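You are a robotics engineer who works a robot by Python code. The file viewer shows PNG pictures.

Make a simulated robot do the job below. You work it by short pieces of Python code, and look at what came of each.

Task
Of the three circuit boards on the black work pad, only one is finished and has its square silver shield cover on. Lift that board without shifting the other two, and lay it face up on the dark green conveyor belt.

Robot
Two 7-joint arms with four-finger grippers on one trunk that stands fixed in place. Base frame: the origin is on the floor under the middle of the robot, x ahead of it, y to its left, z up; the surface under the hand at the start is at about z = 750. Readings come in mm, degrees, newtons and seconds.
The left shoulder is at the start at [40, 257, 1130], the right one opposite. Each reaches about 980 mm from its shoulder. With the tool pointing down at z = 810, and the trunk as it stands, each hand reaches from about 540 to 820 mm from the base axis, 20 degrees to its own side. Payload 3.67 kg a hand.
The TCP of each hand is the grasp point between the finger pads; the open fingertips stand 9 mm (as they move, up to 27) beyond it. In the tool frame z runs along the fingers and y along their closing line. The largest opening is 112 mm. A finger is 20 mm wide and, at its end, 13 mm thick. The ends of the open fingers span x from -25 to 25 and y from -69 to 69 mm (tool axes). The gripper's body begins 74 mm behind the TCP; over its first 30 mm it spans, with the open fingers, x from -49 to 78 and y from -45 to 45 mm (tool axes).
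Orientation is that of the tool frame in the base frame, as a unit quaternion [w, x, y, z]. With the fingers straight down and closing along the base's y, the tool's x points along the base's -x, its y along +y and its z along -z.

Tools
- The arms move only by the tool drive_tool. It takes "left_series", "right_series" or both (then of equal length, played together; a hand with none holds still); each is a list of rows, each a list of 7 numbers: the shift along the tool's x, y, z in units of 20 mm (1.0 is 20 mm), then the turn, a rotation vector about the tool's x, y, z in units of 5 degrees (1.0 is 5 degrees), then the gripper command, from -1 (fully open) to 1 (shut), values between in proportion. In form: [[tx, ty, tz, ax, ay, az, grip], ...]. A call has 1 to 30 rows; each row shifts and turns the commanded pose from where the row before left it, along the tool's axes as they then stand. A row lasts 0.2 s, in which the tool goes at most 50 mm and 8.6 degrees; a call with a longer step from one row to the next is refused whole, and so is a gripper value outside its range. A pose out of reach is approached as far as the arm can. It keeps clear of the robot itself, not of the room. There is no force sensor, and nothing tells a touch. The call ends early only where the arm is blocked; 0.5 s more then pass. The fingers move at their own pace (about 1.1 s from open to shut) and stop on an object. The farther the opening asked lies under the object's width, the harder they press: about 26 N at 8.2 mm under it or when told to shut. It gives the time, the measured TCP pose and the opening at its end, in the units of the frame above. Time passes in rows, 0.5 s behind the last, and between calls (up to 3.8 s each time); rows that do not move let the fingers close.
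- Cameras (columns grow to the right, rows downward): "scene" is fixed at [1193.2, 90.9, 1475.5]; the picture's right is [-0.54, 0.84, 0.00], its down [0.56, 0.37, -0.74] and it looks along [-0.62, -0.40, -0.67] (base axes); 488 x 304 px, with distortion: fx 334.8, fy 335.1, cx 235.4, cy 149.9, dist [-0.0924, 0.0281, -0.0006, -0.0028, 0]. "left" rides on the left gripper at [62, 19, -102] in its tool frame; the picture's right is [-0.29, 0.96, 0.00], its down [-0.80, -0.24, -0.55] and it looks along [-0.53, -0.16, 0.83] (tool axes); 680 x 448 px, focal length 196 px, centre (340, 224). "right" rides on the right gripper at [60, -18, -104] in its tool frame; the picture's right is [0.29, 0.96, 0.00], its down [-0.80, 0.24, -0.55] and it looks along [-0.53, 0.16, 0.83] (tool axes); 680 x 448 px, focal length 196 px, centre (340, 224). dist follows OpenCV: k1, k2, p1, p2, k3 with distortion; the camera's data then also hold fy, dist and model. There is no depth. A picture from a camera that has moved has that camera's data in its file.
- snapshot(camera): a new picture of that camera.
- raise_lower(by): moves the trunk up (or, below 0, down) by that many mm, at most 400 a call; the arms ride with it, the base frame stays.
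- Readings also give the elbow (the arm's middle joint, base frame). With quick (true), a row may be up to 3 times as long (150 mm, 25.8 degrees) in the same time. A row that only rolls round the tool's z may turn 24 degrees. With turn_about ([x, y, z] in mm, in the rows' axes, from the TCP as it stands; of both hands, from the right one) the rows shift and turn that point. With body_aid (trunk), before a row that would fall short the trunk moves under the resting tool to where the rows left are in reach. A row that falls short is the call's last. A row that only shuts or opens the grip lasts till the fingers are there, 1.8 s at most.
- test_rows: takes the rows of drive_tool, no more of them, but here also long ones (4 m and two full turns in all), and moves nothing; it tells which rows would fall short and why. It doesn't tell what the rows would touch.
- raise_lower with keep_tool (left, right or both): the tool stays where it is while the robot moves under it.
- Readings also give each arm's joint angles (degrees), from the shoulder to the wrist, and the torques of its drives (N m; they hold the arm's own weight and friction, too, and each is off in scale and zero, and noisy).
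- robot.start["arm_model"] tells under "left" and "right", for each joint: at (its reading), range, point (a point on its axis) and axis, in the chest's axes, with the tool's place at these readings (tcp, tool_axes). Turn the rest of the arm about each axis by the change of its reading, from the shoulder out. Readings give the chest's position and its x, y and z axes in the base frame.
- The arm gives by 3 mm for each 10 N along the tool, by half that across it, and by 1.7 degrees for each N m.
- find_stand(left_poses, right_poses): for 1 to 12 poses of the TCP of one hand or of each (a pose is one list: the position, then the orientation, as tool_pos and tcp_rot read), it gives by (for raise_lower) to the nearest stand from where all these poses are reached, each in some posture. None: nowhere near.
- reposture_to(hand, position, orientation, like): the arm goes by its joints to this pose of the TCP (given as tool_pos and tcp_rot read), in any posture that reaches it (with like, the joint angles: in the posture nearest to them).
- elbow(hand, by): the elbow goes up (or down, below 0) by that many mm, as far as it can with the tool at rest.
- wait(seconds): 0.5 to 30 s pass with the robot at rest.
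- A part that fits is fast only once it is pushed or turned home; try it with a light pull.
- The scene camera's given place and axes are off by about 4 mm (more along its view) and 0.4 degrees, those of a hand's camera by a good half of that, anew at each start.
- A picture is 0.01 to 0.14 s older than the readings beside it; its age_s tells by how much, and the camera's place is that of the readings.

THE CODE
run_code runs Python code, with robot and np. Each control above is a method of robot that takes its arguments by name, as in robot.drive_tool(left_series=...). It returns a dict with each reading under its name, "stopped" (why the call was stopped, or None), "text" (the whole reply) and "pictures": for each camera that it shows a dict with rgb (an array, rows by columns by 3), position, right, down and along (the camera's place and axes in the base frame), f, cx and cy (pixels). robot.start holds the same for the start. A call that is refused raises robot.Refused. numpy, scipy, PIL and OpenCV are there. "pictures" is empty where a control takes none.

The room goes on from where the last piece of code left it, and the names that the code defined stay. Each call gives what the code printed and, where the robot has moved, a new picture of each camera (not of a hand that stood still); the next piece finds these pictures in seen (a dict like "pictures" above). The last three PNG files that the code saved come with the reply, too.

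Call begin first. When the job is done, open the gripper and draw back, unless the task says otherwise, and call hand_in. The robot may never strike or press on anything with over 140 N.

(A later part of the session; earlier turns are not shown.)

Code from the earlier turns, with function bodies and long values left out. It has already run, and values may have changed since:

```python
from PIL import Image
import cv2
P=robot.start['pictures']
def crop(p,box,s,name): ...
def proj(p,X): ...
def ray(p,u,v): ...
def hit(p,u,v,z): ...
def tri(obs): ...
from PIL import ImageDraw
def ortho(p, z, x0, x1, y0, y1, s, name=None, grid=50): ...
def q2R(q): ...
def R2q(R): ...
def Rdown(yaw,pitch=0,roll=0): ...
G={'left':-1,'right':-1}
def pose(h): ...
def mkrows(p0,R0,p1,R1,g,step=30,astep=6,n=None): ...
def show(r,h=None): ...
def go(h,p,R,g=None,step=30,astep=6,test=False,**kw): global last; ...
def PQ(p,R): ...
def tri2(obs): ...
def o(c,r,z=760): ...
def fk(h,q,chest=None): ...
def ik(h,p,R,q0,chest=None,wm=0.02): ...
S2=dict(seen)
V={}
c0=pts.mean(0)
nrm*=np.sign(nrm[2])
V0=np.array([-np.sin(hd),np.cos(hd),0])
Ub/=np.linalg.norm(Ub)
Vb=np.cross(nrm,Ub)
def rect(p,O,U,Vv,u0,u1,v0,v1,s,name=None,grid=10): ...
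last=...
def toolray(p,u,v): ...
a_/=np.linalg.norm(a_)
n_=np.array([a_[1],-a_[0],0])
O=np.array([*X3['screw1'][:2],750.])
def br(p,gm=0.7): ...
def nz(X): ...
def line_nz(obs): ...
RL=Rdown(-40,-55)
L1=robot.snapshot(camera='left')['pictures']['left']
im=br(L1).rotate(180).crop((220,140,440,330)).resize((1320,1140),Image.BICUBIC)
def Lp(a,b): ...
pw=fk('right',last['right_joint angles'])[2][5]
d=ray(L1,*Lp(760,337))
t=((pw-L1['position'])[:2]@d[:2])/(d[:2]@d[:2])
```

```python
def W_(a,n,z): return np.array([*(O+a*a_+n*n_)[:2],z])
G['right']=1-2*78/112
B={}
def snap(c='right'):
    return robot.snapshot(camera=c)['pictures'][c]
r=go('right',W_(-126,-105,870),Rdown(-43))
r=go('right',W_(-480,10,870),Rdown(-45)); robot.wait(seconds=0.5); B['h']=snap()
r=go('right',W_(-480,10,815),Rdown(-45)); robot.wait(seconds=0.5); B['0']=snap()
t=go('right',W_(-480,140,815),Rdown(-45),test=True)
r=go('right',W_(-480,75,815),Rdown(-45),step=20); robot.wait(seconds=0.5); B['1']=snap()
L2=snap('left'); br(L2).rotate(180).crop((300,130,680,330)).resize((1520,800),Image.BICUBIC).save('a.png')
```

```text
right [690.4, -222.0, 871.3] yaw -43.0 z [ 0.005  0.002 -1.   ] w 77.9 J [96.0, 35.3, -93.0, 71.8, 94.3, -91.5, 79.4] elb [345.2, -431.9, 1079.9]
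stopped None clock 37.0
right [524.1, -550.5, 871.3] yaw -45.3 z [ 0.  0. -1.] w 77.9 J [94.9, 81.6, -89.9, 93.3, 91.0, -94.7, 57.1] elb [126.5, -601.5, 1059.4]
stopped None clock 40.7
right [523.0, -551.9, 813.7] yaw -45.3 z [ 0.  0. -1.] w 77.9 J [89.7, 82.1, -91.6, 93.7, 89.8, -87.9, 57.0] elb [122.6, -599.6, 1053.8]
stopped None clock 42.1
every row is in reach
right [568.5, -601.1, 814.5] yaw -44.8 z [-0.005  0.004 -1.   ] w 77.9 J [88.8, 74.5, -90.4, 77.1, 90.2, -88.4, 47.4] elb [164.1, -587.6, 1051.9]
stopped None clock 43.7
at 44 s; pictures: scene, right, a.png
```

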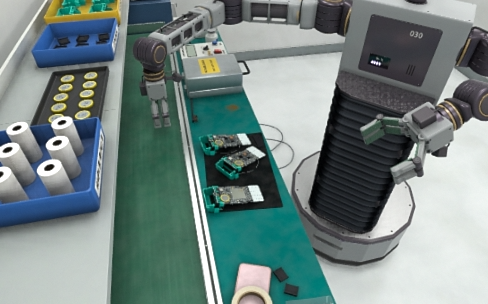

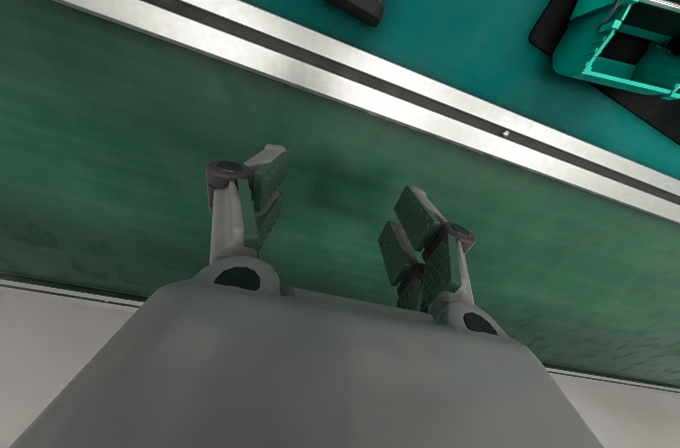

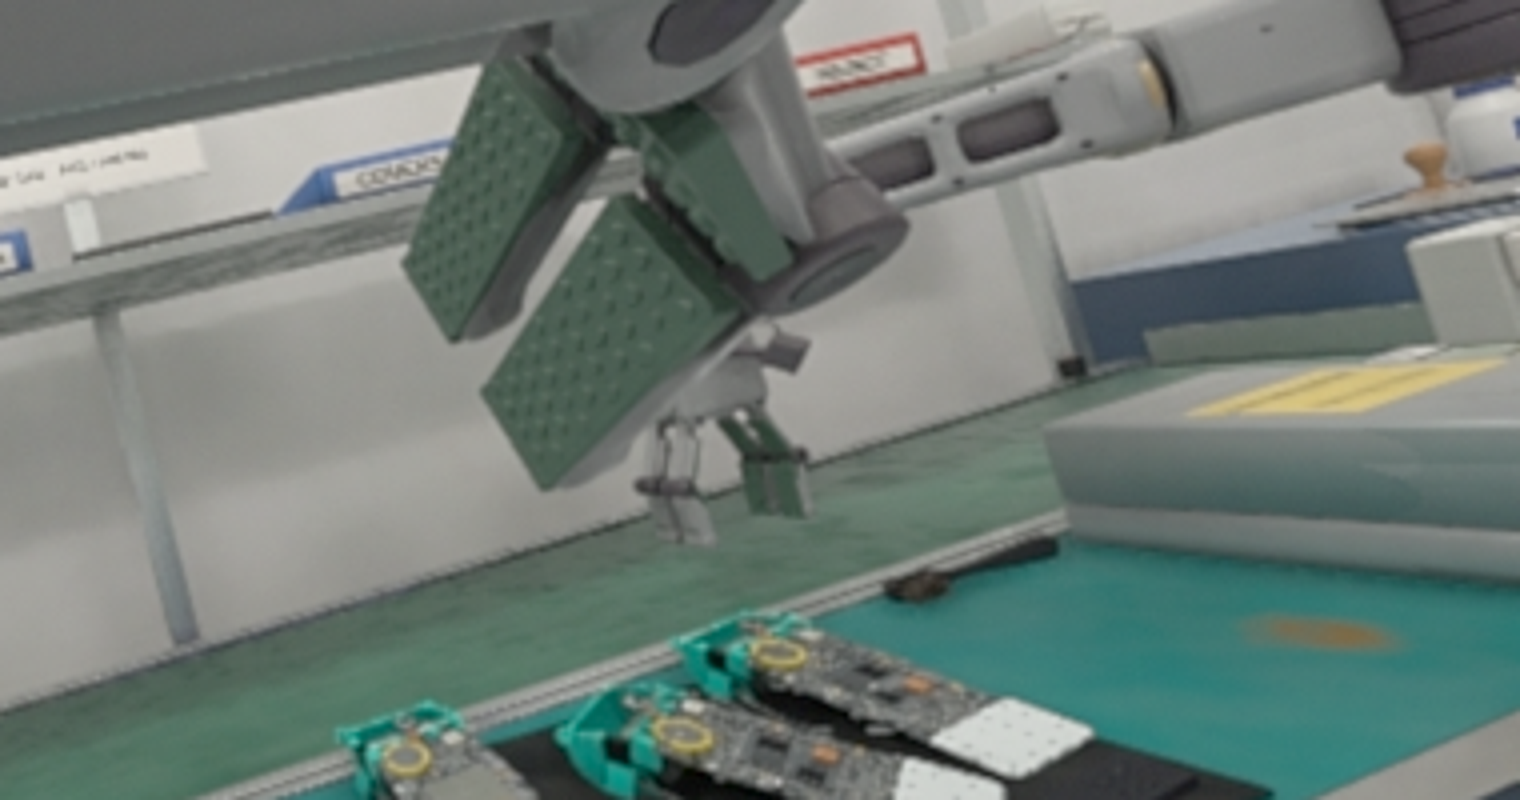

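```python
r=go('right',W_(-480,140,812),Rdown(-45),step=15); robot.wait(seconds=0.5); B['2']=snap()
robot.wait(seconds=2); B['2b']=snap()
from scipy.ndimage import gaussian_filter as gf
def patch(p,z,a0,a1,n0,n1,s=1.):
    aa=np.arange(a0,a1,1/s); nn=np.arange(n0,n1,1/s)
    X=np.array([O[0],O[1],z])+aa[None,:,None]*a_+nn[:,None,None]*n_
    uv=proj(p,X).astype(np.float32)
    return cv2.remap(p['rgb'].astype(np.float32)[...,1],uv[...,0],uv[...,1],cv2.INTER_LINEAR)
ims=[]
for k in ['h','0','1','2','2b']:
    I=np.log(patch(B[k],748,-750,-200,-30,200,2)+1); I=gf(I,(1.5,3))-gf(I,14); ims.append(np.clip(128+I*3000,0,255).astype(np.uint8)[::2,::1])
Image.fromarray(np.vstack(ims)).save('a.png')
```

```text
right [614.2, -646.1, 814.3] yaw -44.8 z [-0.002  0.001 -1.   ] w 77.9 J [88.6, 64.9, -90.6, 57.5, 90.4, -87.9, 37.4] elb [218.9, -560.1, 1053.6]
stopped None clock 45.7
at 48 s; pictures: scene, right, a.png
```

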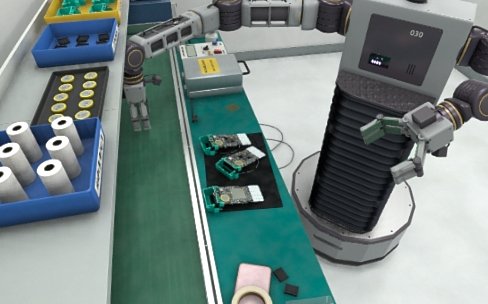

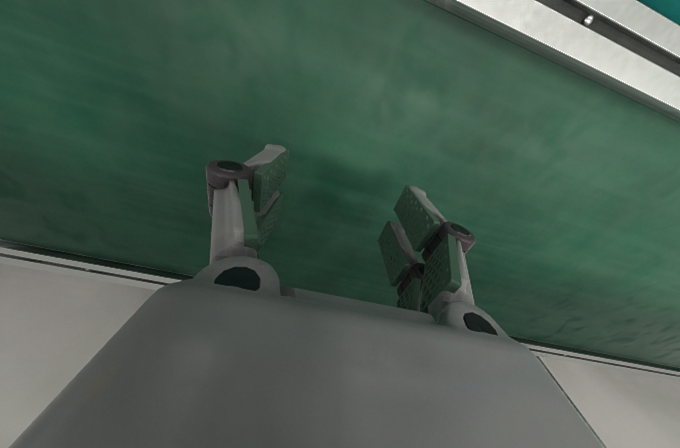

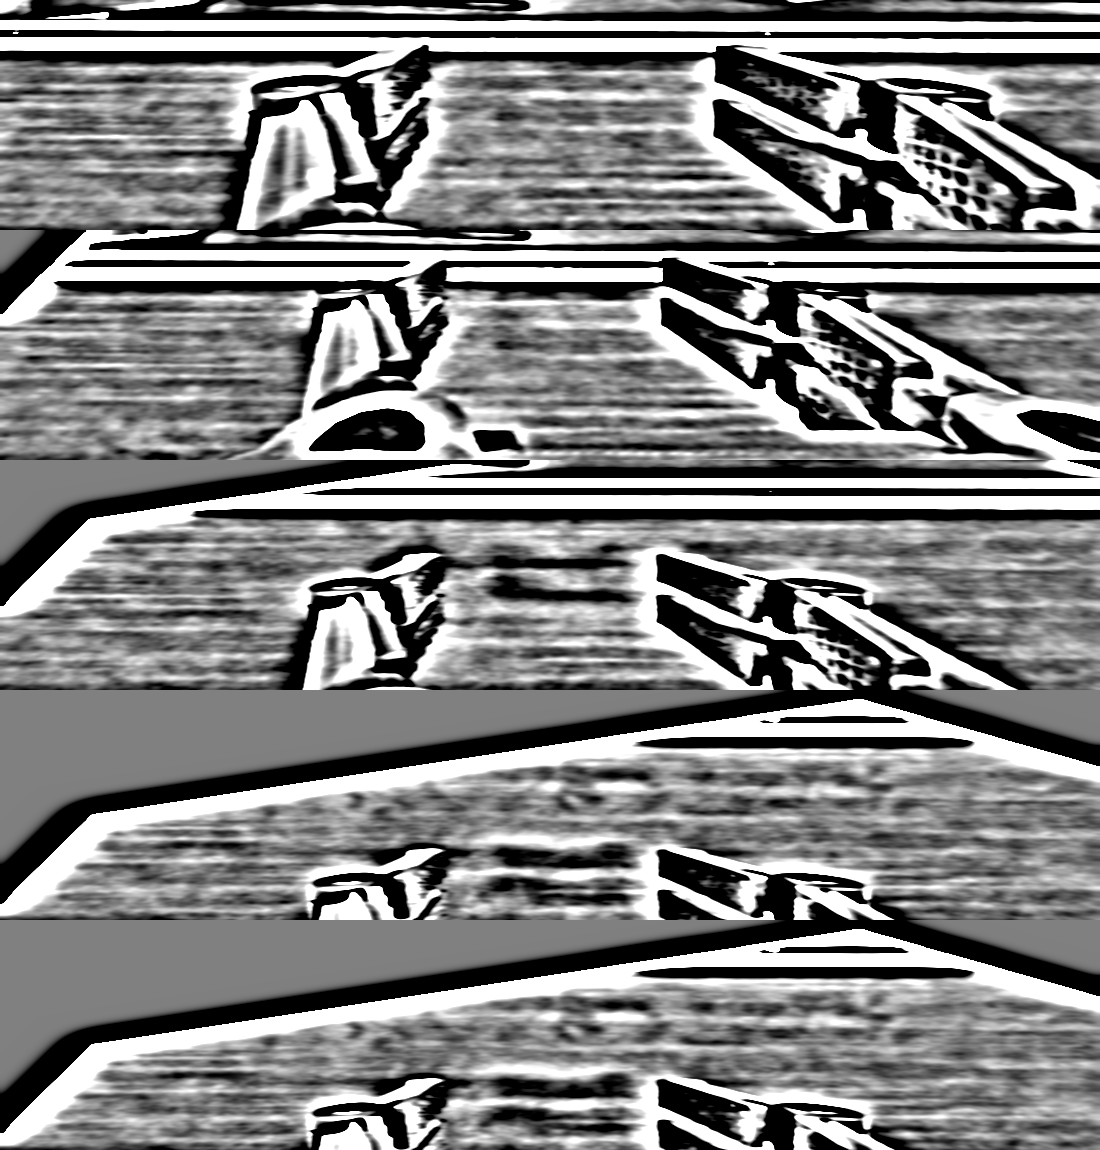

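```python
def hp(p,z,reg):
    I=np.log(patch(p,z,*reg,1.5)+1); I=gf(I,(1.0,4))-gf(I,(7,7)); I=I[8:-8,8:-8]; I=I-I.mean(); return I/np.linalg.norm(I)
for reg,prs in [((-700,-635,85,165),[('h','2'),('0','2'),('1','2'),('h','1'),('0','1')]),((-530,-435,35,100),[('h','2'),('0','2'),('h','0')]),((-330,-220,35,95),[('1','2'),('h','0'),('0','2')])]:
    for i,j in prs:
        zs=np.arange(730,765,0.5); sc=[(hp(B[i],z,reg)*hp(B[j],z,reg)).sum() for z in zs]
        print(reg,i,j,zs[np.argmax(sc)],round(max(sc),2))
W=Image.new('RGB',(1200,4*240))
for i,k in enumerate(['h','0','1','2']):
    W.paste(rect(B[k],O,a_,-n_,-375,-360,-45,30,16,None,5),(0,240*i)); print(k,nz(B[k]['position']))
W.save('a.png')
```

```text
(-700, -635, 85, 165) h 2 764.5 0.05
(-700, -635, 85, 165) 0 2 730.0 0.17
(-700, -635, 85, 165) 1 2 743.0 0.03
(-700, -635, 85, 165) h 1 753.0 0.91
(-700, -635, 85, 165) 0 1 746.0 0.94
(-530, -435, 35, 100) h 2 745.0 0.14
(-530, -435, 35, 100) 0 2 748.5 0.18
(-530, -435, 35, 100) h 0 745.0 0.82
(-330, -220, 35, 95) 1 2 745.5 0.76
(-330, -220, 35, 95) h 0 761.0 -0.13
(-330, -220, 35, 95) 0 2 749.0 0.09
h [-495.9  -52.1  975.2]
0 [-497.2  -52.   918.1]
1 [-499.7   14.9  918.6]
2 [-497.7   80.1  917.7]
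at 48 s; pictures: a.png
```

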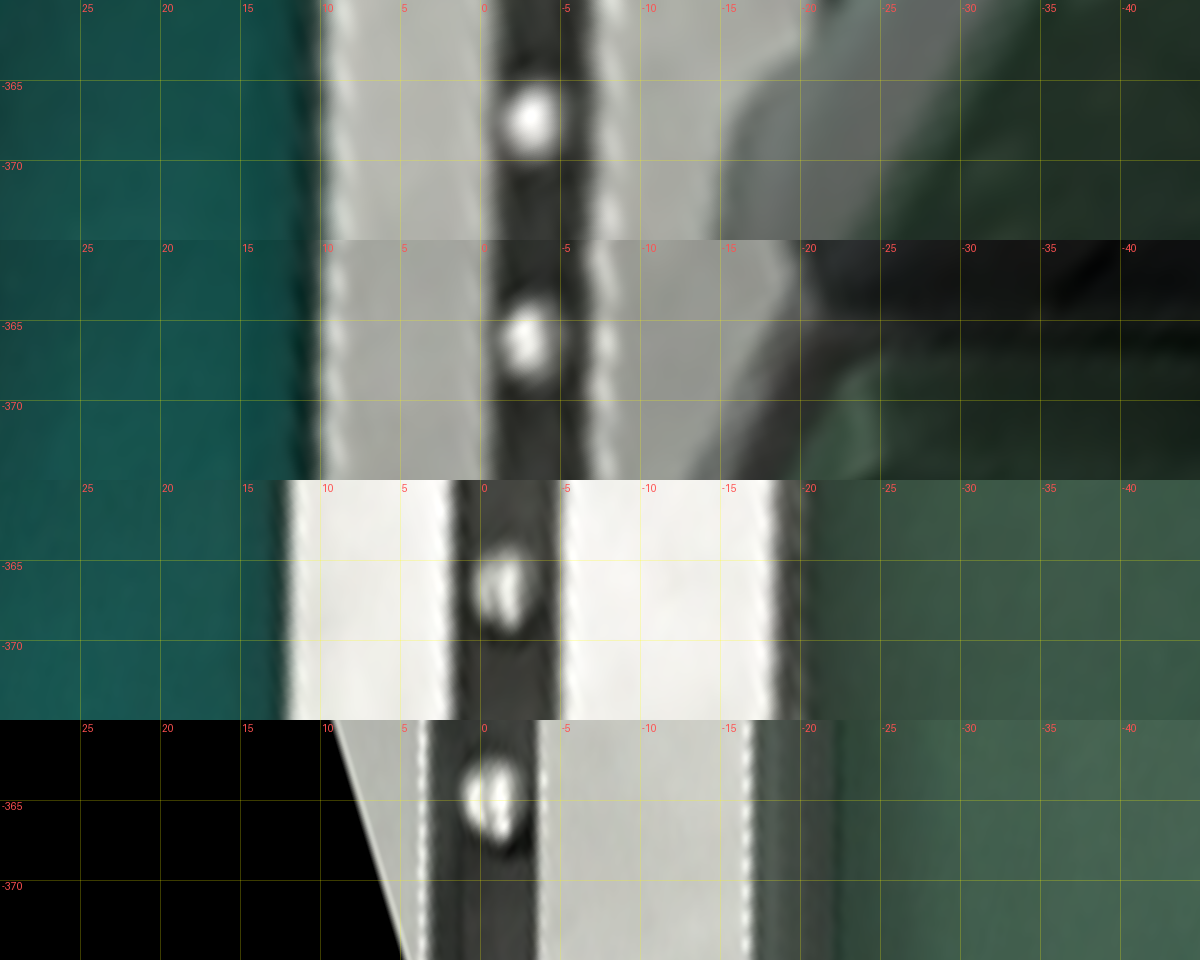

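```python
r=go('right',W_(-480,10,815),Rdown(-45),step=25)
r=go('right',W_(-480,10,870),Rdown(-45))
Pg=c0+33*Ub+0.3*Vb-1.2*V0; print(Pg)
r=go('right',[Pg[0],Pg[1],870],Rdown(-42.7))
r=go('right',[Pg[0],Pg[1],818],Rdown(-42.7),step=15)
robot.wait(seconds=0.5); H1=snap()
def overlay(p,name,w,ztip,tcp=None,R=None):
    # footprint of fingers on the board's plane
    im=rect(p,c0,Ub,Vb,-60,130,-110,70,5); d=ImageDraw.Draw(im)
    pt,Rt=pose('right')
    for sy in (-1,1):
        for x0,x1 in ((-24,-4),(6,26)):
            pl=[]
            for x,y in ((x0,w/2),(x1,w/2),(x1,w/2+13),(x0,w/2+13)):
                X=pt+Rt@np.array([x,sy*y+1.2,0]); dz=Rt[:,2]; X=X+dz*((c0-X)@nrm)/(dz@nrm)
                pl.append(((70-(X-c0)@Vb)*5,(130-(X-c0)@Ub)*5))
            d.polygon(pl,outline=(255,0,255))
    im.save(name)
overlay(H1,'a.png',78,20)
```

```text
right [522.3, -552.5, 813.6] yaw -45.4 z [ 0.012 -0.003 -1.   ] w 77.9 J [86.6, 82.5, -88.6, 94.2, 89.0, -87.2, 57.2] elb [118.1, -599.4, 1054.2]
stopped None clock 49.9
right [523.0, -551.2, 869.5] yaw -44.9 z [-0.007 -0.001 -1.   ] w 77.9 J [89.6, 81.4, -84.5, 93.0, 90.1, -95.3, 56.5] elb [129.5, -597.9, 1059.6]
stopped None clock 50.8
[ 697.16324733 -230.82685035  770.37707609]
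right [699.7, -232.3, 870.5] yaw -42.5 z [ 0.003 -0.003 -1.   ] w 77.9 J [92.1, 34.7, -87.7, 69.1, 90.0, -93.6, 76.8] elb [350.0, -431.3, 1068.1]
stopped None clock 54.4
right [696.7, -231.2, 817.7] yaw -42.9 z [-0.006  0.007 -1.   ] w 77.6 J [90.1, 35.1, -91.5, 69.8, 90.8, -88.7, 77.6] elb [345.1, -430.7, 1052.7]
stopped None clock 55.8
at 56 s; pictures: scene, right, a.png
```

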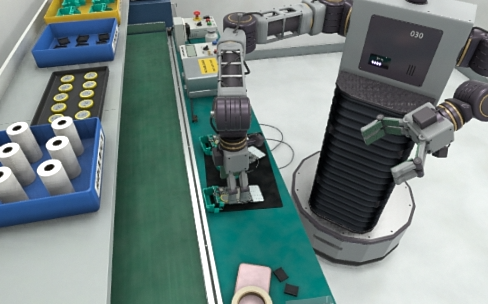

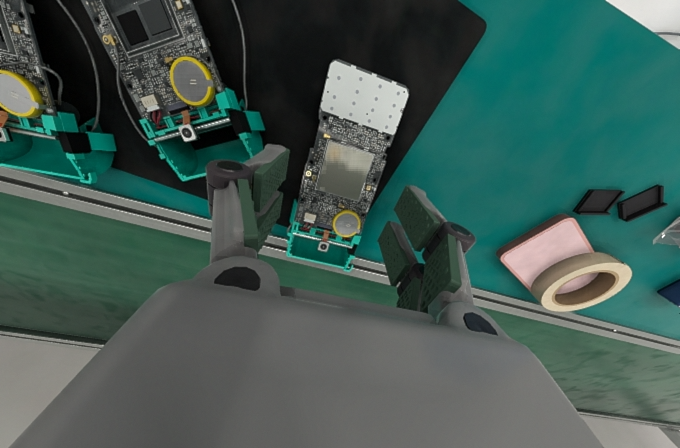

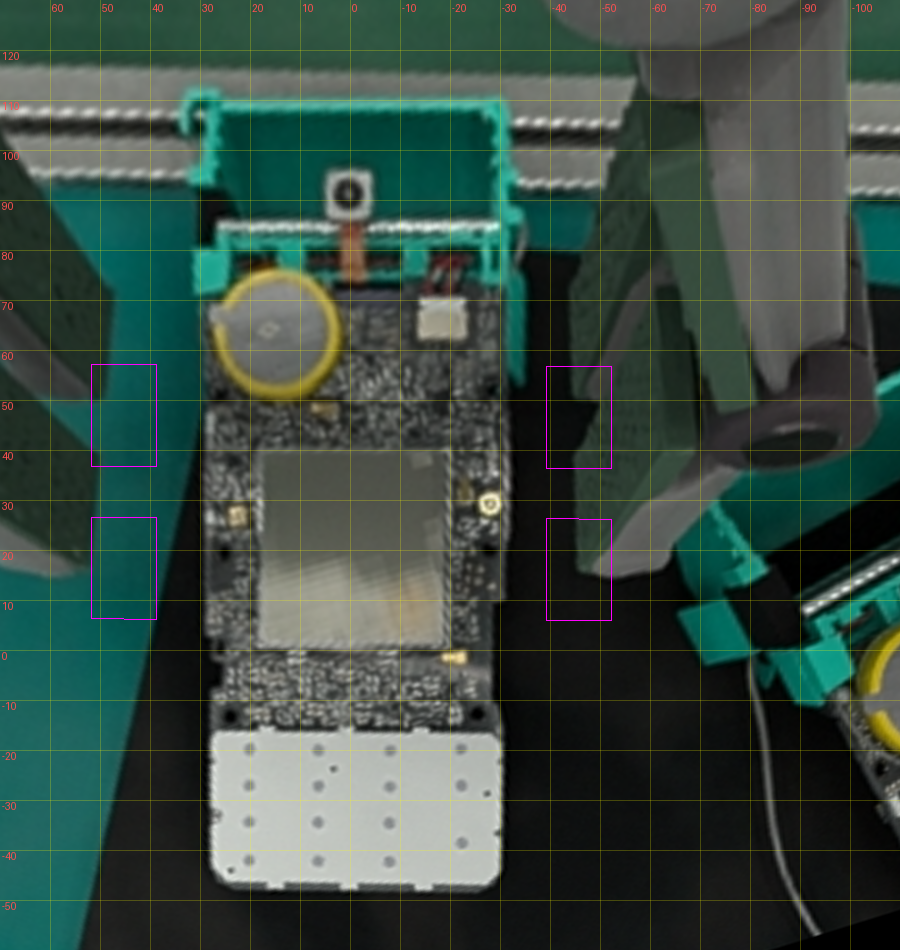

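```python
def rest(t=0.5):
    global last
    last=robot.wait(seconds=t); return last
rest(); show(last,'right')
print(tri([(V['a'],686/2-.5,70/2-.5),(V['c'],902/2-.5,100/2-.5),(H1,486.5,22.5)]))
Pg2=Pg-1.0*V0
r=go('right',[Pg2[0],Pg2[1],797],Rdown(-42.7),g=1-2*75/112,step=7); rest(); show(last,'right')
H2=snap(); overlay(H2,'a.png',75,20)
L3=snap('left'); br(L3).crop((200,60,360,220)).rotate(180).resize((960,960),Image.BICUBIC).save('b.png')
```

```text
right [698.2, -230.5, 819.0] yaw -42.9 z [-0.005  0.009 -1.   ] w 77.9 J [89.9, 35.1, -91.4, 69.7, 90.7, -88.5, 77.5] elb [345.7, -433.0, 1054.9]
stopped None clock 56.8
(array([ 647.34529058, -104.06315641,  753.79768613]), [array([0.1, 0.3]), array([-0.2, -0.6]), array([0.4, 0.4])])
right [696.4, -231.9, 795.3] yaw -42.5 z [ 0.01  -0.006 -1.   ] w 74.7 J [88.2, 35.5, -91.9, 70.8, 88.8, -86.3, 77.8] elb [346.9, -437.5, 1041.4]
stopped None clock 58.0
right [696.2, -231.9, 795.3] yaw -42.5 z [ 0.01  -0.006 -1.   ] w 74.7 J [88.2, 35.6, -91.8, 70.9, 88.8, -86.3, 77.8] elb [346.9, -437.5, 1041.4]
stopped None clock 58.5
at 58 s; pictures: scene, right, a.png, b.png
```

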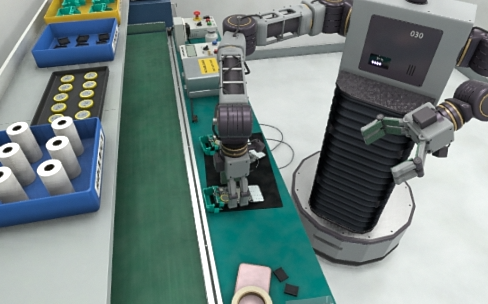

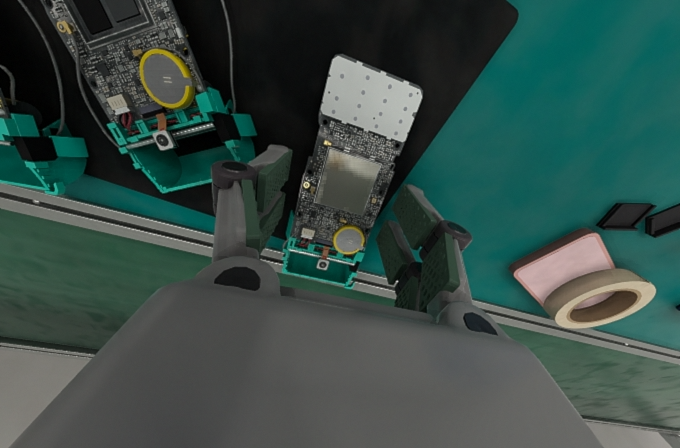

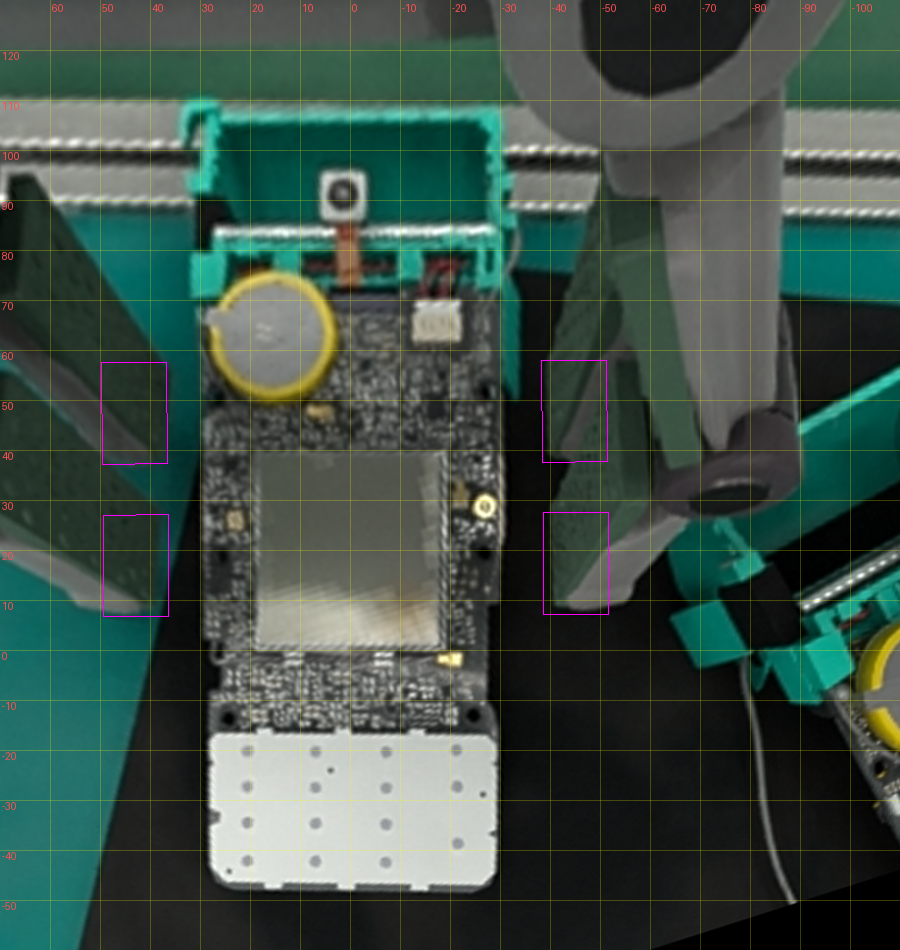

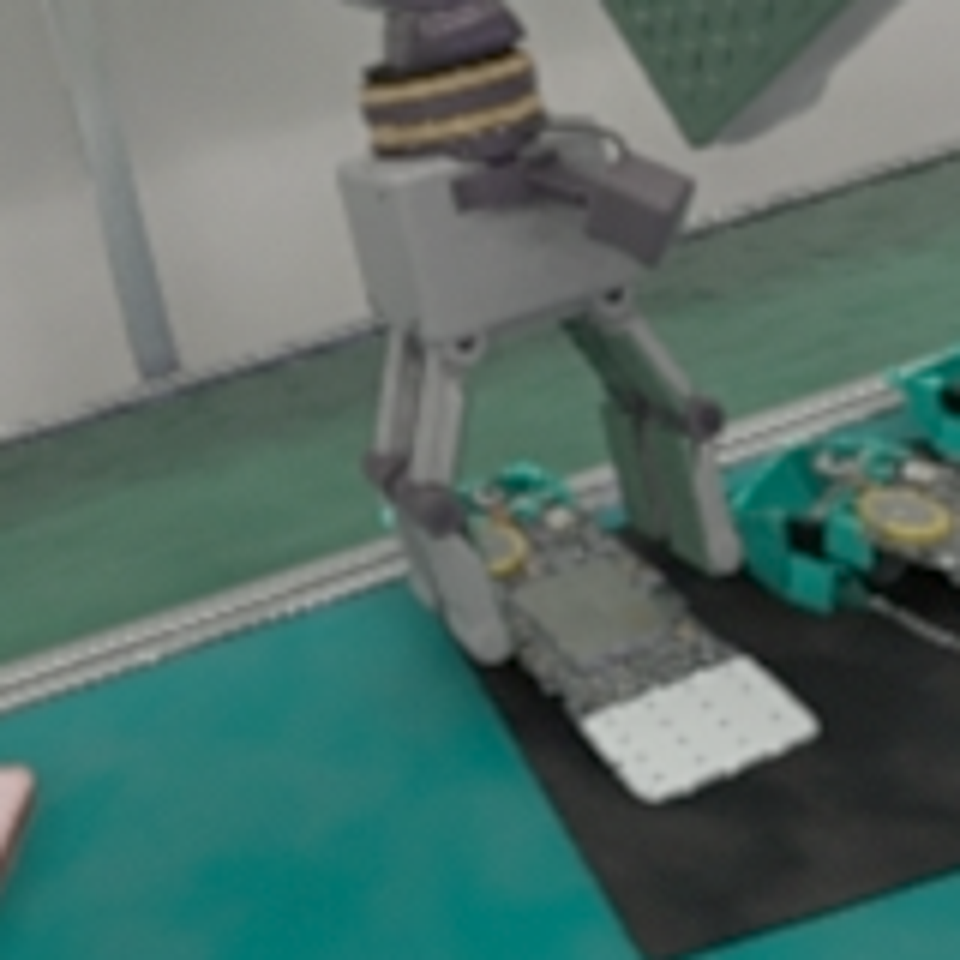

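```python
Pg3=Pg-0.5*V0
r=go('right',[Pg3[0],Pg3[1],782],Rdown(-42.7),step=5); rest(); show(last,'right')
H3=snap(); overlay(H3,'a.png',75,20)
```

```text
right [696.5, -229.6, 782.5] yaw -43.1 z [-0.005 -0.002 -1.   ] w 74.7 J [87.0, 34.7, -91.8, 69.3, 88.9, -86.0, 77.7] elb [346.6, -429.8, 1038.1]
stopped None clock 59.4
right [696.4, -229.6, 782.8] yaw -43.0 z [-0.004 -0.005 -1.   ] w 74.7 J [87.1, 34.7, -91.8, 69.4, 88.8, -86.0, 77.7] elb [346.6, -429.8, 1038.1]
stopped None clock 59.9
at 60 s; pictures: scene, right, a.png
```

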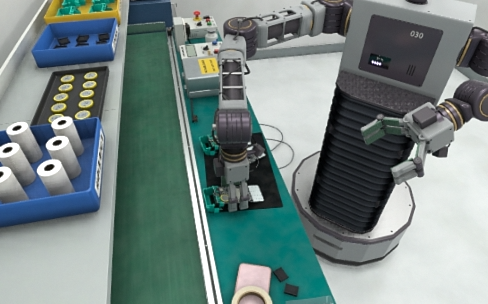

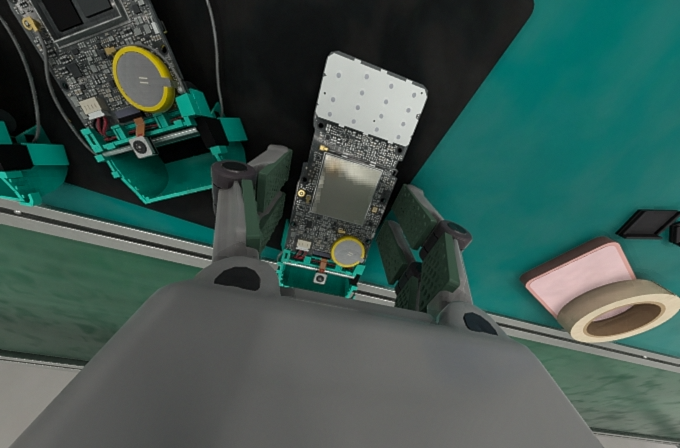

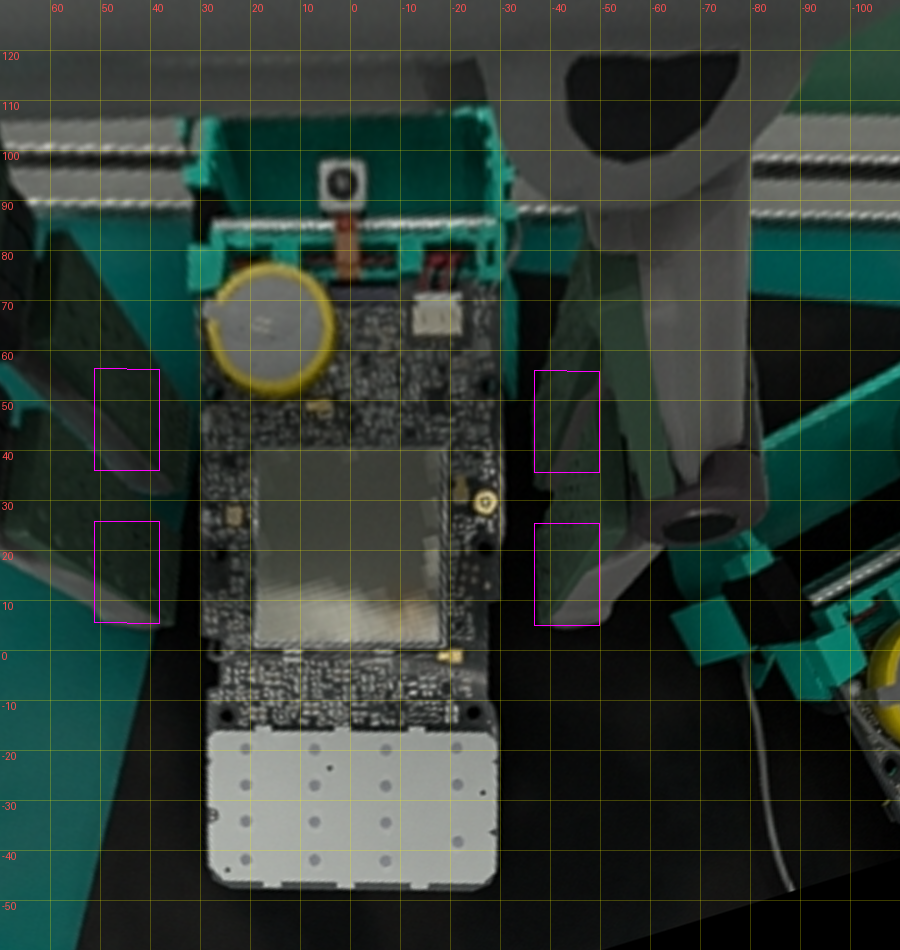

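```python
def grip(w,n=1):
    global last
    g=float(np.clip(1-2*w/112,-1,1)); G['right']=g
    last=robot.drive_tool(right_series=[[0,0,0,0,0,0,g]]*n); print('asked',w,'got',last['right_grip_width'],last['right_tool_pos'],last['stopped'])
last=robot.drive_tool(right_series=[[-1.0/20,-0.7/20,1.0/20,0,0,0,G['right']]])
grip(66); grip(58); grip(50,2); rest(); show(last,'right')
H4=snap(); overlay(H4,'a.png',last['right_grip_width'],20)
pG,RG=pose('right'); print(last['right_joint torques'])
```

```text
asked 66 got 66.2 [696.8, -231.5, 782.2] None
asked 58 got 59.4 [697.3, -231.7, 782.0] None
asked 50 got 59.4 [697.1, -231.7, 782.2] None
right [697.2, -231.7, 782.2] yaw -43.0 z [-0.004  0.001 -1.   ] w 59.4 J [86.9, 34.9, -91.7, 69.3, 88.8, -85.8, 77.4] elb [346.7, -430.7, 1037.8]
stopped None clock 62.8
[20.86, 1.1, 14.22, -0.26, -0.42, -0.09, -0.01]
at 63 s; pictures: scene, right, a.png
```

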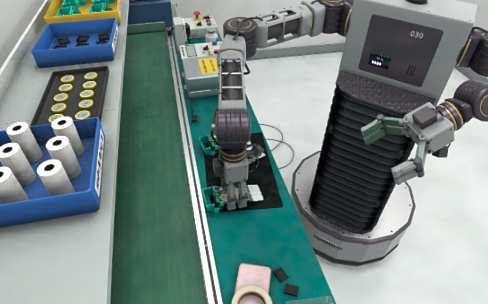

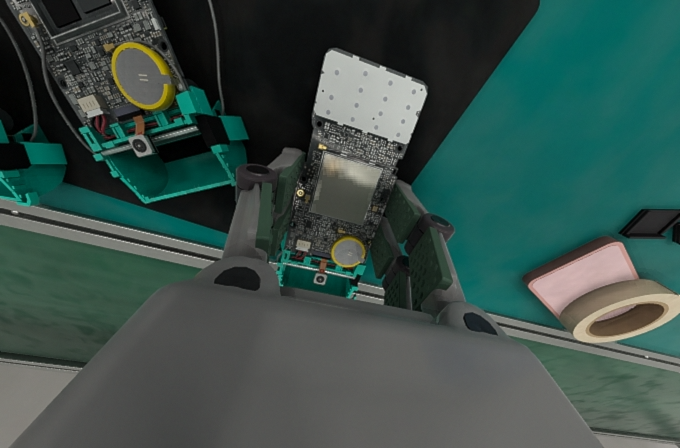

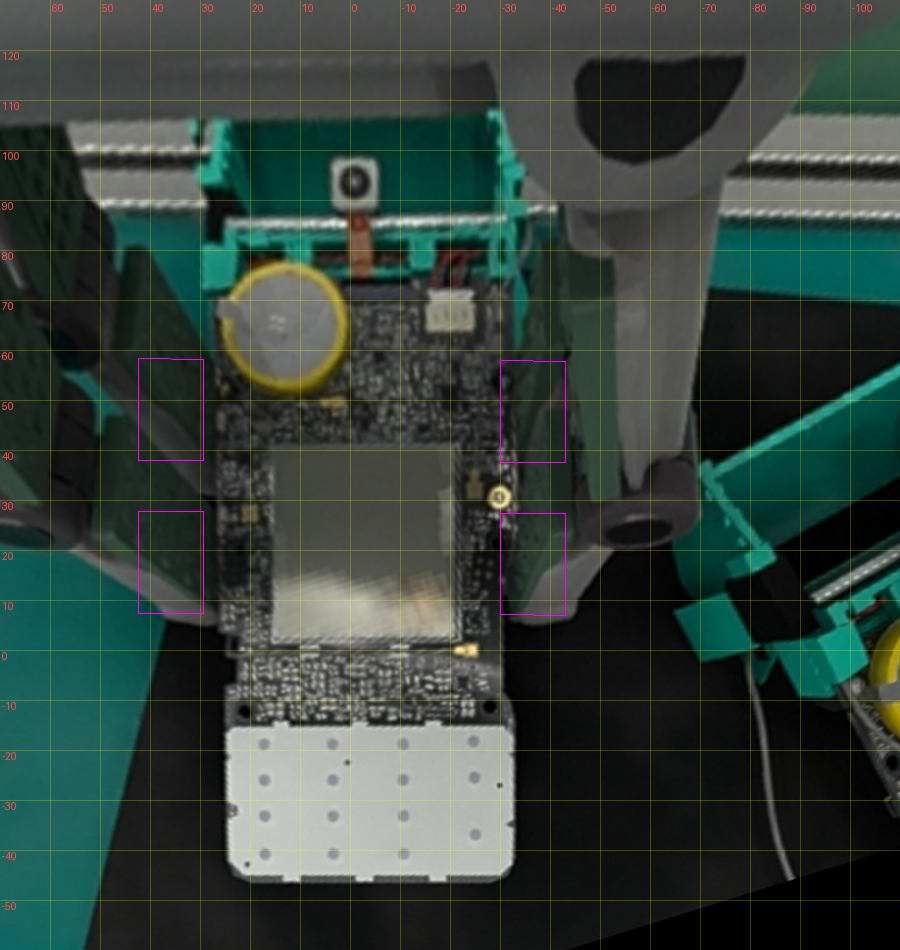

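```python
last=robot.drive_tool(right_series=[[0,0,-d/20,0,0,0,G['right']] for d in (2,3,5,7,8)]); rest(); show(last,'right')
H5=snap()
W=Image.new('RGB',(1400,1080))
for i,p in enumerate((H4,H5)): W.paste(Image.fromarray(p['rgb']).crop((270,35,445,305)).resize((700,1080),Image.BICUBIC),(700*i,0))
W.save('a.png')
L4=snap('left'); br(L4).crop((200,60,360,220)).rotate(180).resize((960,960),Image.BICUBIC).save('b.png')
```

```text
right [695.9, -232.3, 806.0] yaw -42.8 z [-0.006  0.    -1.   ] w 59.4 J [88.4, 35.4, -90.5, 70.0, 89.3, -88.1, 77.6] elb [346.1, -436.4, 1046.2]
stopped None clock 64.7
at 65 s; pictures: scene, right, a.png, b.png
```

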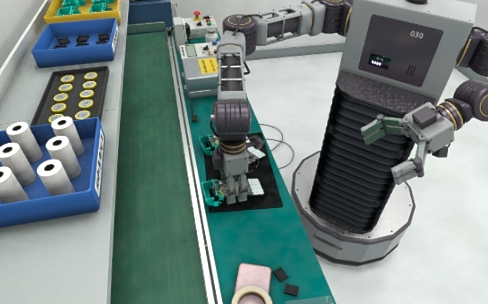

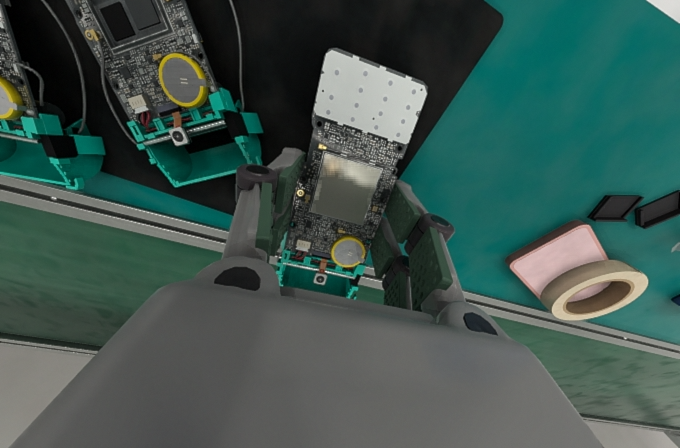

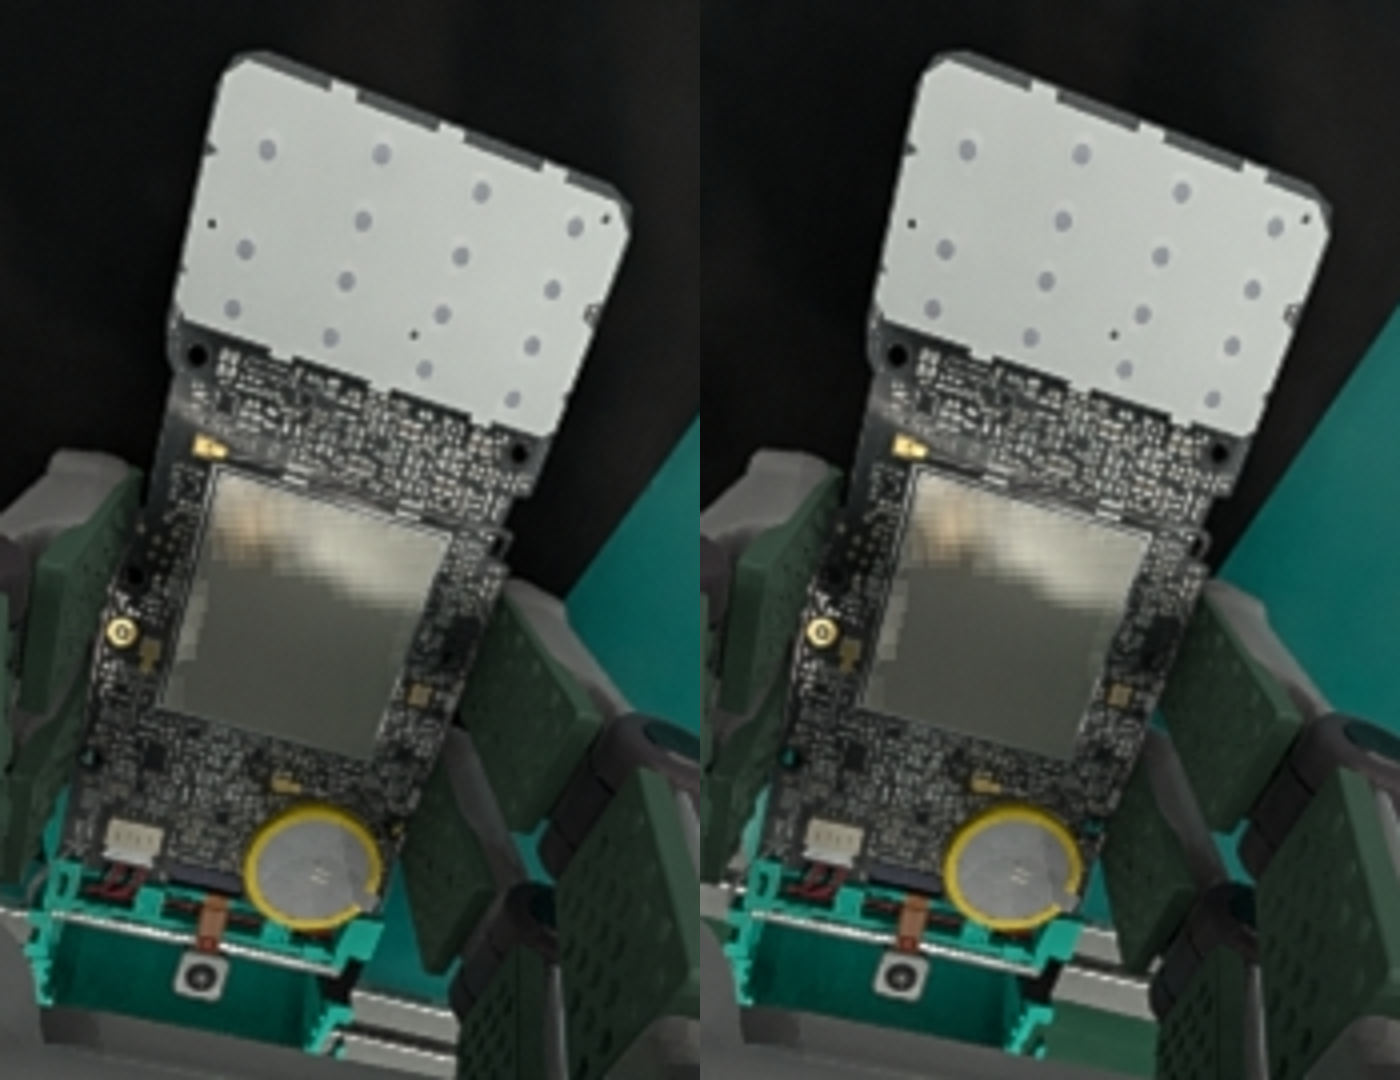

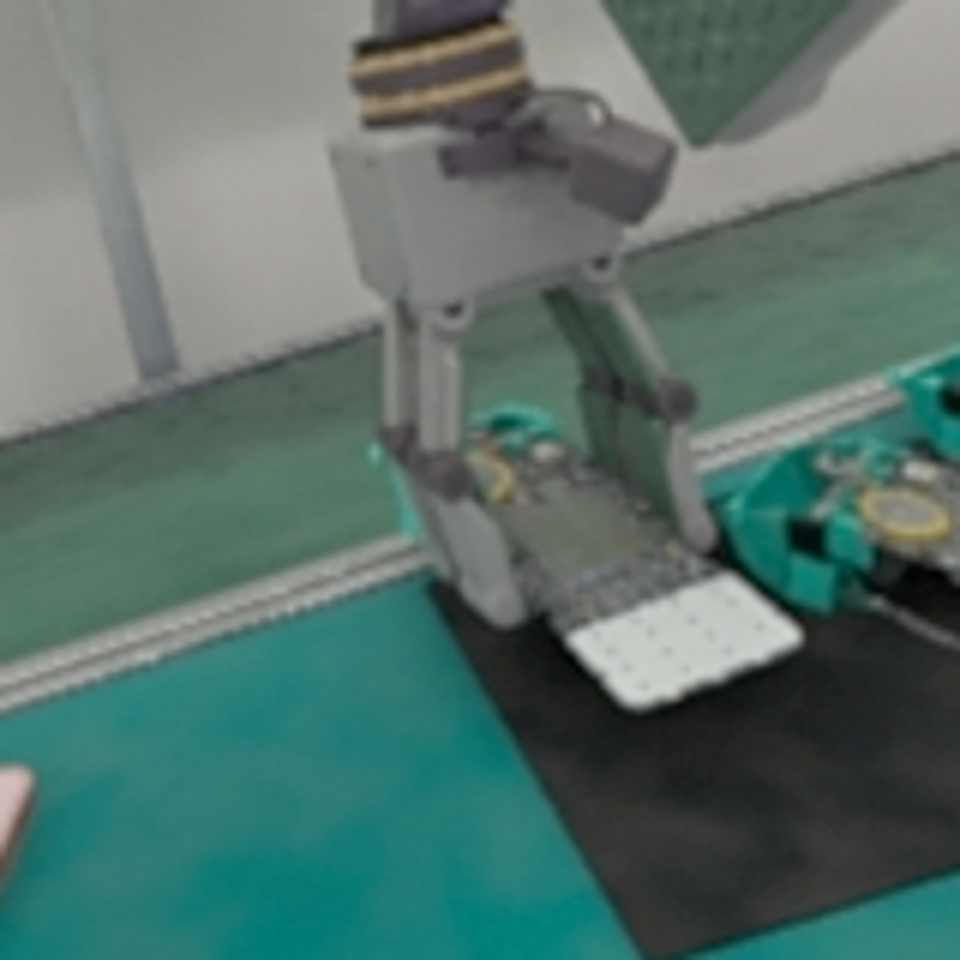

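```python
r=go('right',[697,-231,870],Rdown(-43),step=13); rest()
r=go('right',W_(-480,10,870),Rdown(-45),step=20); rest(); show(last,'right')
H6=snap()
```

```text
right [697.3, -230.4, 871.9] yaw -42.8 z [-0.006  0.    -1.   ] w 59.4 J [92.3, 35.0, -87.5, 69.6, 90.5, -94.1, 77.6] elb [346.2, -433.5, 1069.2]
stopped None clock 66.1
right [519.8, -553.3, 868.2] yaw -45.2 z [ 0.002 -0.001 -1.   ] w 59.4 J [87.6, 82.4, -83.1, 94.1, 89.8, -94.2, 56.8] elb [120.0, -600.4, 1058.1]
stopped None clock 71.6
right [519.9, -553.3, 868.2] yaw -45.2 z [ 0.002 -0.001 -1.   ] w 59.4 J [87.6, 82.4, -83.1, 94.0, 89.8, -94.2, 56.8] elb [120.0, -600.4, 1058.1]
stopped None clock 72.1
at 72 s; pictures: scene, right
```

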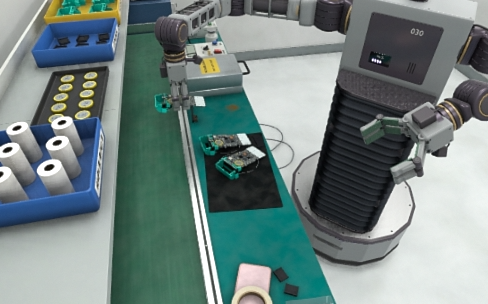

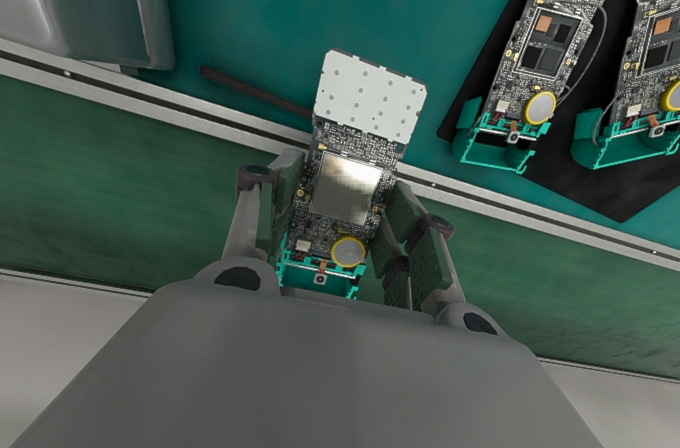

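```python
r=go('right',W_(-480,25,818),Rdown(-45),step=12); rest()
r=go('right',W_(-480,145,812),Rdown(-45),step=15); rest(); show(last,'right')
H7=snap()
def track(p0,p1,pts,h=7):
    g0=cv2.cvtColor(p0['rgb'],cv2.COLOR_RGB2GRAY); g1=cv2.cvtColor(p1['rgb'],cv2.COLOR_RGB2GRAY); out=[]
    for u,v in pts:
        T=cv2.resize(g0[v-h:v+h,u-h:u+h],None,fx=5,fy=5,interpolation=cv2.INTER_CUBIC); I=cv2.resize(g1[v-h-10:v+h+10,u-h-10:u+h+10],None,fx=5,fy=5,interpolation=cv2.INTER_CUBIC)
        m=cv2.matchTemplate(I,T,cv2.TM_CCOEFF_NORMED); _,mx,_,l=cv2.minMaxLoc(m); out.append((round(l[0]/5-10,1),round(l[1]/5-10,1),round(mx,2)))
    return out
TP=[(332,56),(418,90),(322,124),(398,148),(301,193),(348,251),(320,279)]
for k,p in (('H3',H3),('H5',H5),('H6',H6),('H7',H7)): print(k,track(H4,p,TP))
```

```text
right [535.7, -564.0, 816.5] yaw -45.2 z [ 0.002 -0.001 -1.   ] w 59.4 J [81.9, 80.2, -82.4, 90.0, 88.4, -89.3, 54.9] elb [134.0, -597.5, 1044.1]
stopped None clock 73.5
right [618.5, -652.3, 811.3] yaw -44.9 z [ 0.003  0.001 -1.   ] w 59.4 J [84.4, 63.8, -83.5, 55.2, 87.1, -89.3, 36.2] elb [223.7, -556.8, 1041.2]
stopped None clock 76.4
right [618.4, -652.6, 811.2] yaw -44.9 z [ 0.003  0.001 -1.   ] w 59.4 J [84.4, 63.8, -83.5, 55.1, 87.1, -89.3, 36.1] elb [223.7, -556.8, 1041.2]
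stopped None clock 76.9
H3 [(2.0, 3.0, 1.0), (0.0, 3.2, 0.98), (1.4, 1.6, 0.96), (0.0, 2.0, 0.97), (1.0, 0.4, 0.95), (0.0, 0.0, 0.84), (-0.2, -0.6, 0.98)]
H5 [(0.0, 0.0, 1.0), (0.0, 0.0, 0.99), (0.0, 0.0, 0.99), (0.0, 0.0, 1.0), (0.0, 0.0, 0.99), (0.0, 0.0, 0.98), (0.0, 0.0, 1.0)]
H6 [(0.0, 0.2, 0.98), (0.0, 0.0, 0.99), (0.0, 0.0, 0.98), (0.0, 0.0, 0.93), (0.0, 0.0, 0.93), (0.0, 0.0, 0.91), (0.0, 0.0, 0.97)]
H7 [(0.0, 0.2, 0.98), (0.0, 0.0, 0.99), (0.0, 0.0, 0.98), (0.0, 0.0, 0.94), (0.0, 0.0, 0.88), (0.0, 0.0, 0.82), (0.0, 0.0, 0.96)]
at 77 s; pictures: scene, right
```

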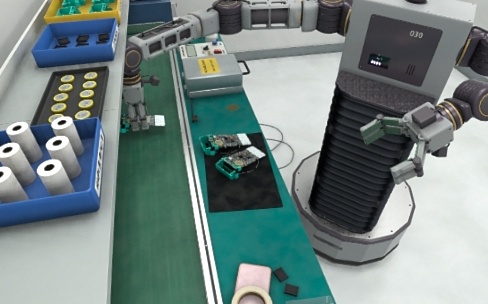

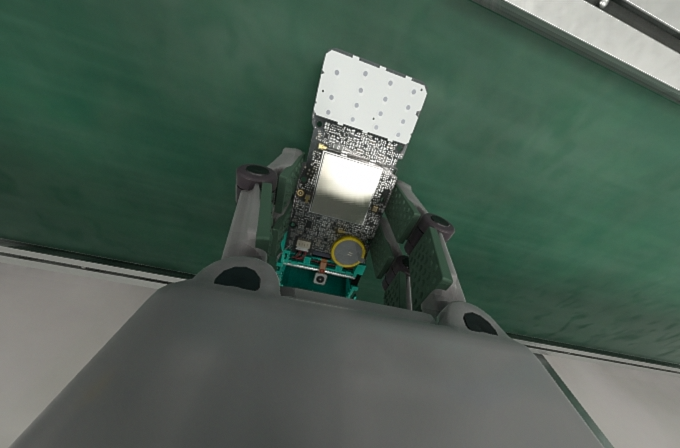

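```python
def dz(l):
    global last
    last=robot.drive_tool(right_series=[[0,0,d/20,0,0,0,G['right']] for d in l]); rest()
    p=snap(); print(last['right_tool_pos'],np.round(pose('right')[1][:,2],3),last['right_grip_width'],last['right_joint torques'],track(H4,p,[TP[0],TP[1],TP[5],TP[6]])); return p
dz([8,8,6,4,3]); dz([2,1]); dz([2]); H8=dz([1.5])
```

```text
[619.4, -651.0, 783.1] [ 0.003  0.001 -1.   ] 59.4 [17.33, 3.39, 12.89, 0.67, -0.09, 0.0, -0.02] [(0.0, 0.2, 0.98), (0.0, 0.0, 0.99), (0.0, 0.0, 0.83), (0.0, 0.0, 0.97)]
[618.4, -651.7, 778.4] [ 0.003  0.001 -1.   ] 59.4 [17.01, 3.93, 12.44, 0.56, -0.12, -0.05, -0.05] [(0.0, 0.2, 0.98), (0.0, 0.0, 0.99), (0.0, 0.0, 0.82), (0.0, 0.0, 0.97)]
[618.9, -651.2, 777.7] [ 0.003  0.001 -1.   ] 59.4 [17.17, 3.71, 12.74, 0.53, -0.03, -0.02, -0.01] [(0.0, 0.2, 0.98), (0.0, 0.0, 0.99), (0.0, 0.0, 0.83), (0.0, 0.0, 0.98)]
[619.5, -651.7, 776.6] [ 0.003  0.001 -1.   ] 59.4 [16.89, 3.89, 12.88, 0.8, -0.14, -0.05, 0.02] [(0.0, 0.2, 0.98), (0.0, 0.0, 0.99), (0.0, 0.0, 0.83), (0.0, 0.0, 0.98)]
at 82 s; pictures: scene, right
```

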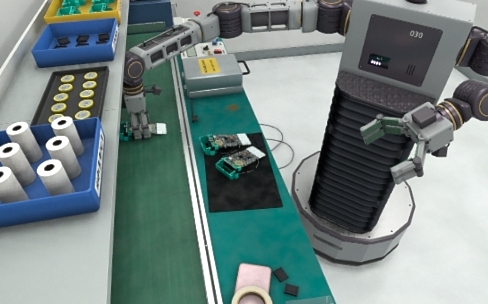

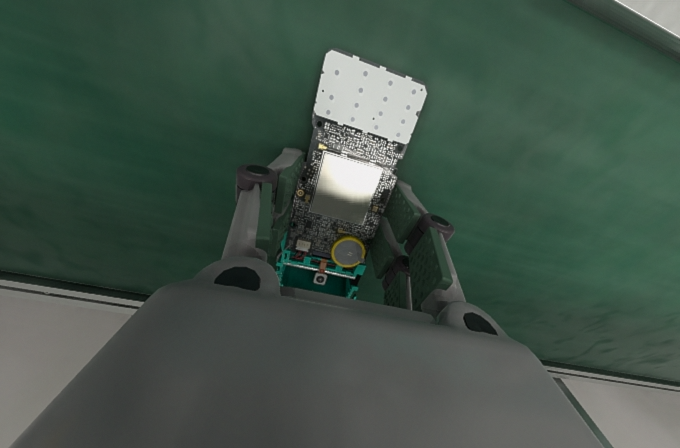

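```python
dz([1.5]); dz([1.5]); H9=dz([1.5])
```

```text
[618.2, -650.8, 775.7] [ 0.001  0.002 -1.   ] 59.4 [15.29, 2.41, 11.63, 0.42, 0.12, -0.04, 0.0] [(0.0, 0.2, 0.98), (0.0, 0.0, 0.99), (0.0, 0.0, 0.83), (0.0, 0.0, 0.98)]
[618.5, -650.4, 775.3] [-0.005 -0.002 -1.   ] 59.4 [15.11, 3.63, 11.37, 1.42, 0.17, 0.58, -0.03] [(0.2, 0.0, 0.98), (0.0, 0.0, 0.98), (0.0, 0.0, 0.85), (0.0, 0.0, 0.97)]
[618.5, -650.4, 775.3] [-0.006 -0.004 -1.   ] 59.4 [14.4, 2.49, 9.67, 1.61, 0.09, 0.46, 0.12] [(0.0, 0.2, 0.98), (0.0, 0.0, 0.98), (0.0, 0.0, 0.83), (0.0, 0.0, 0.97)]
at 85 s; pictures: scene
```

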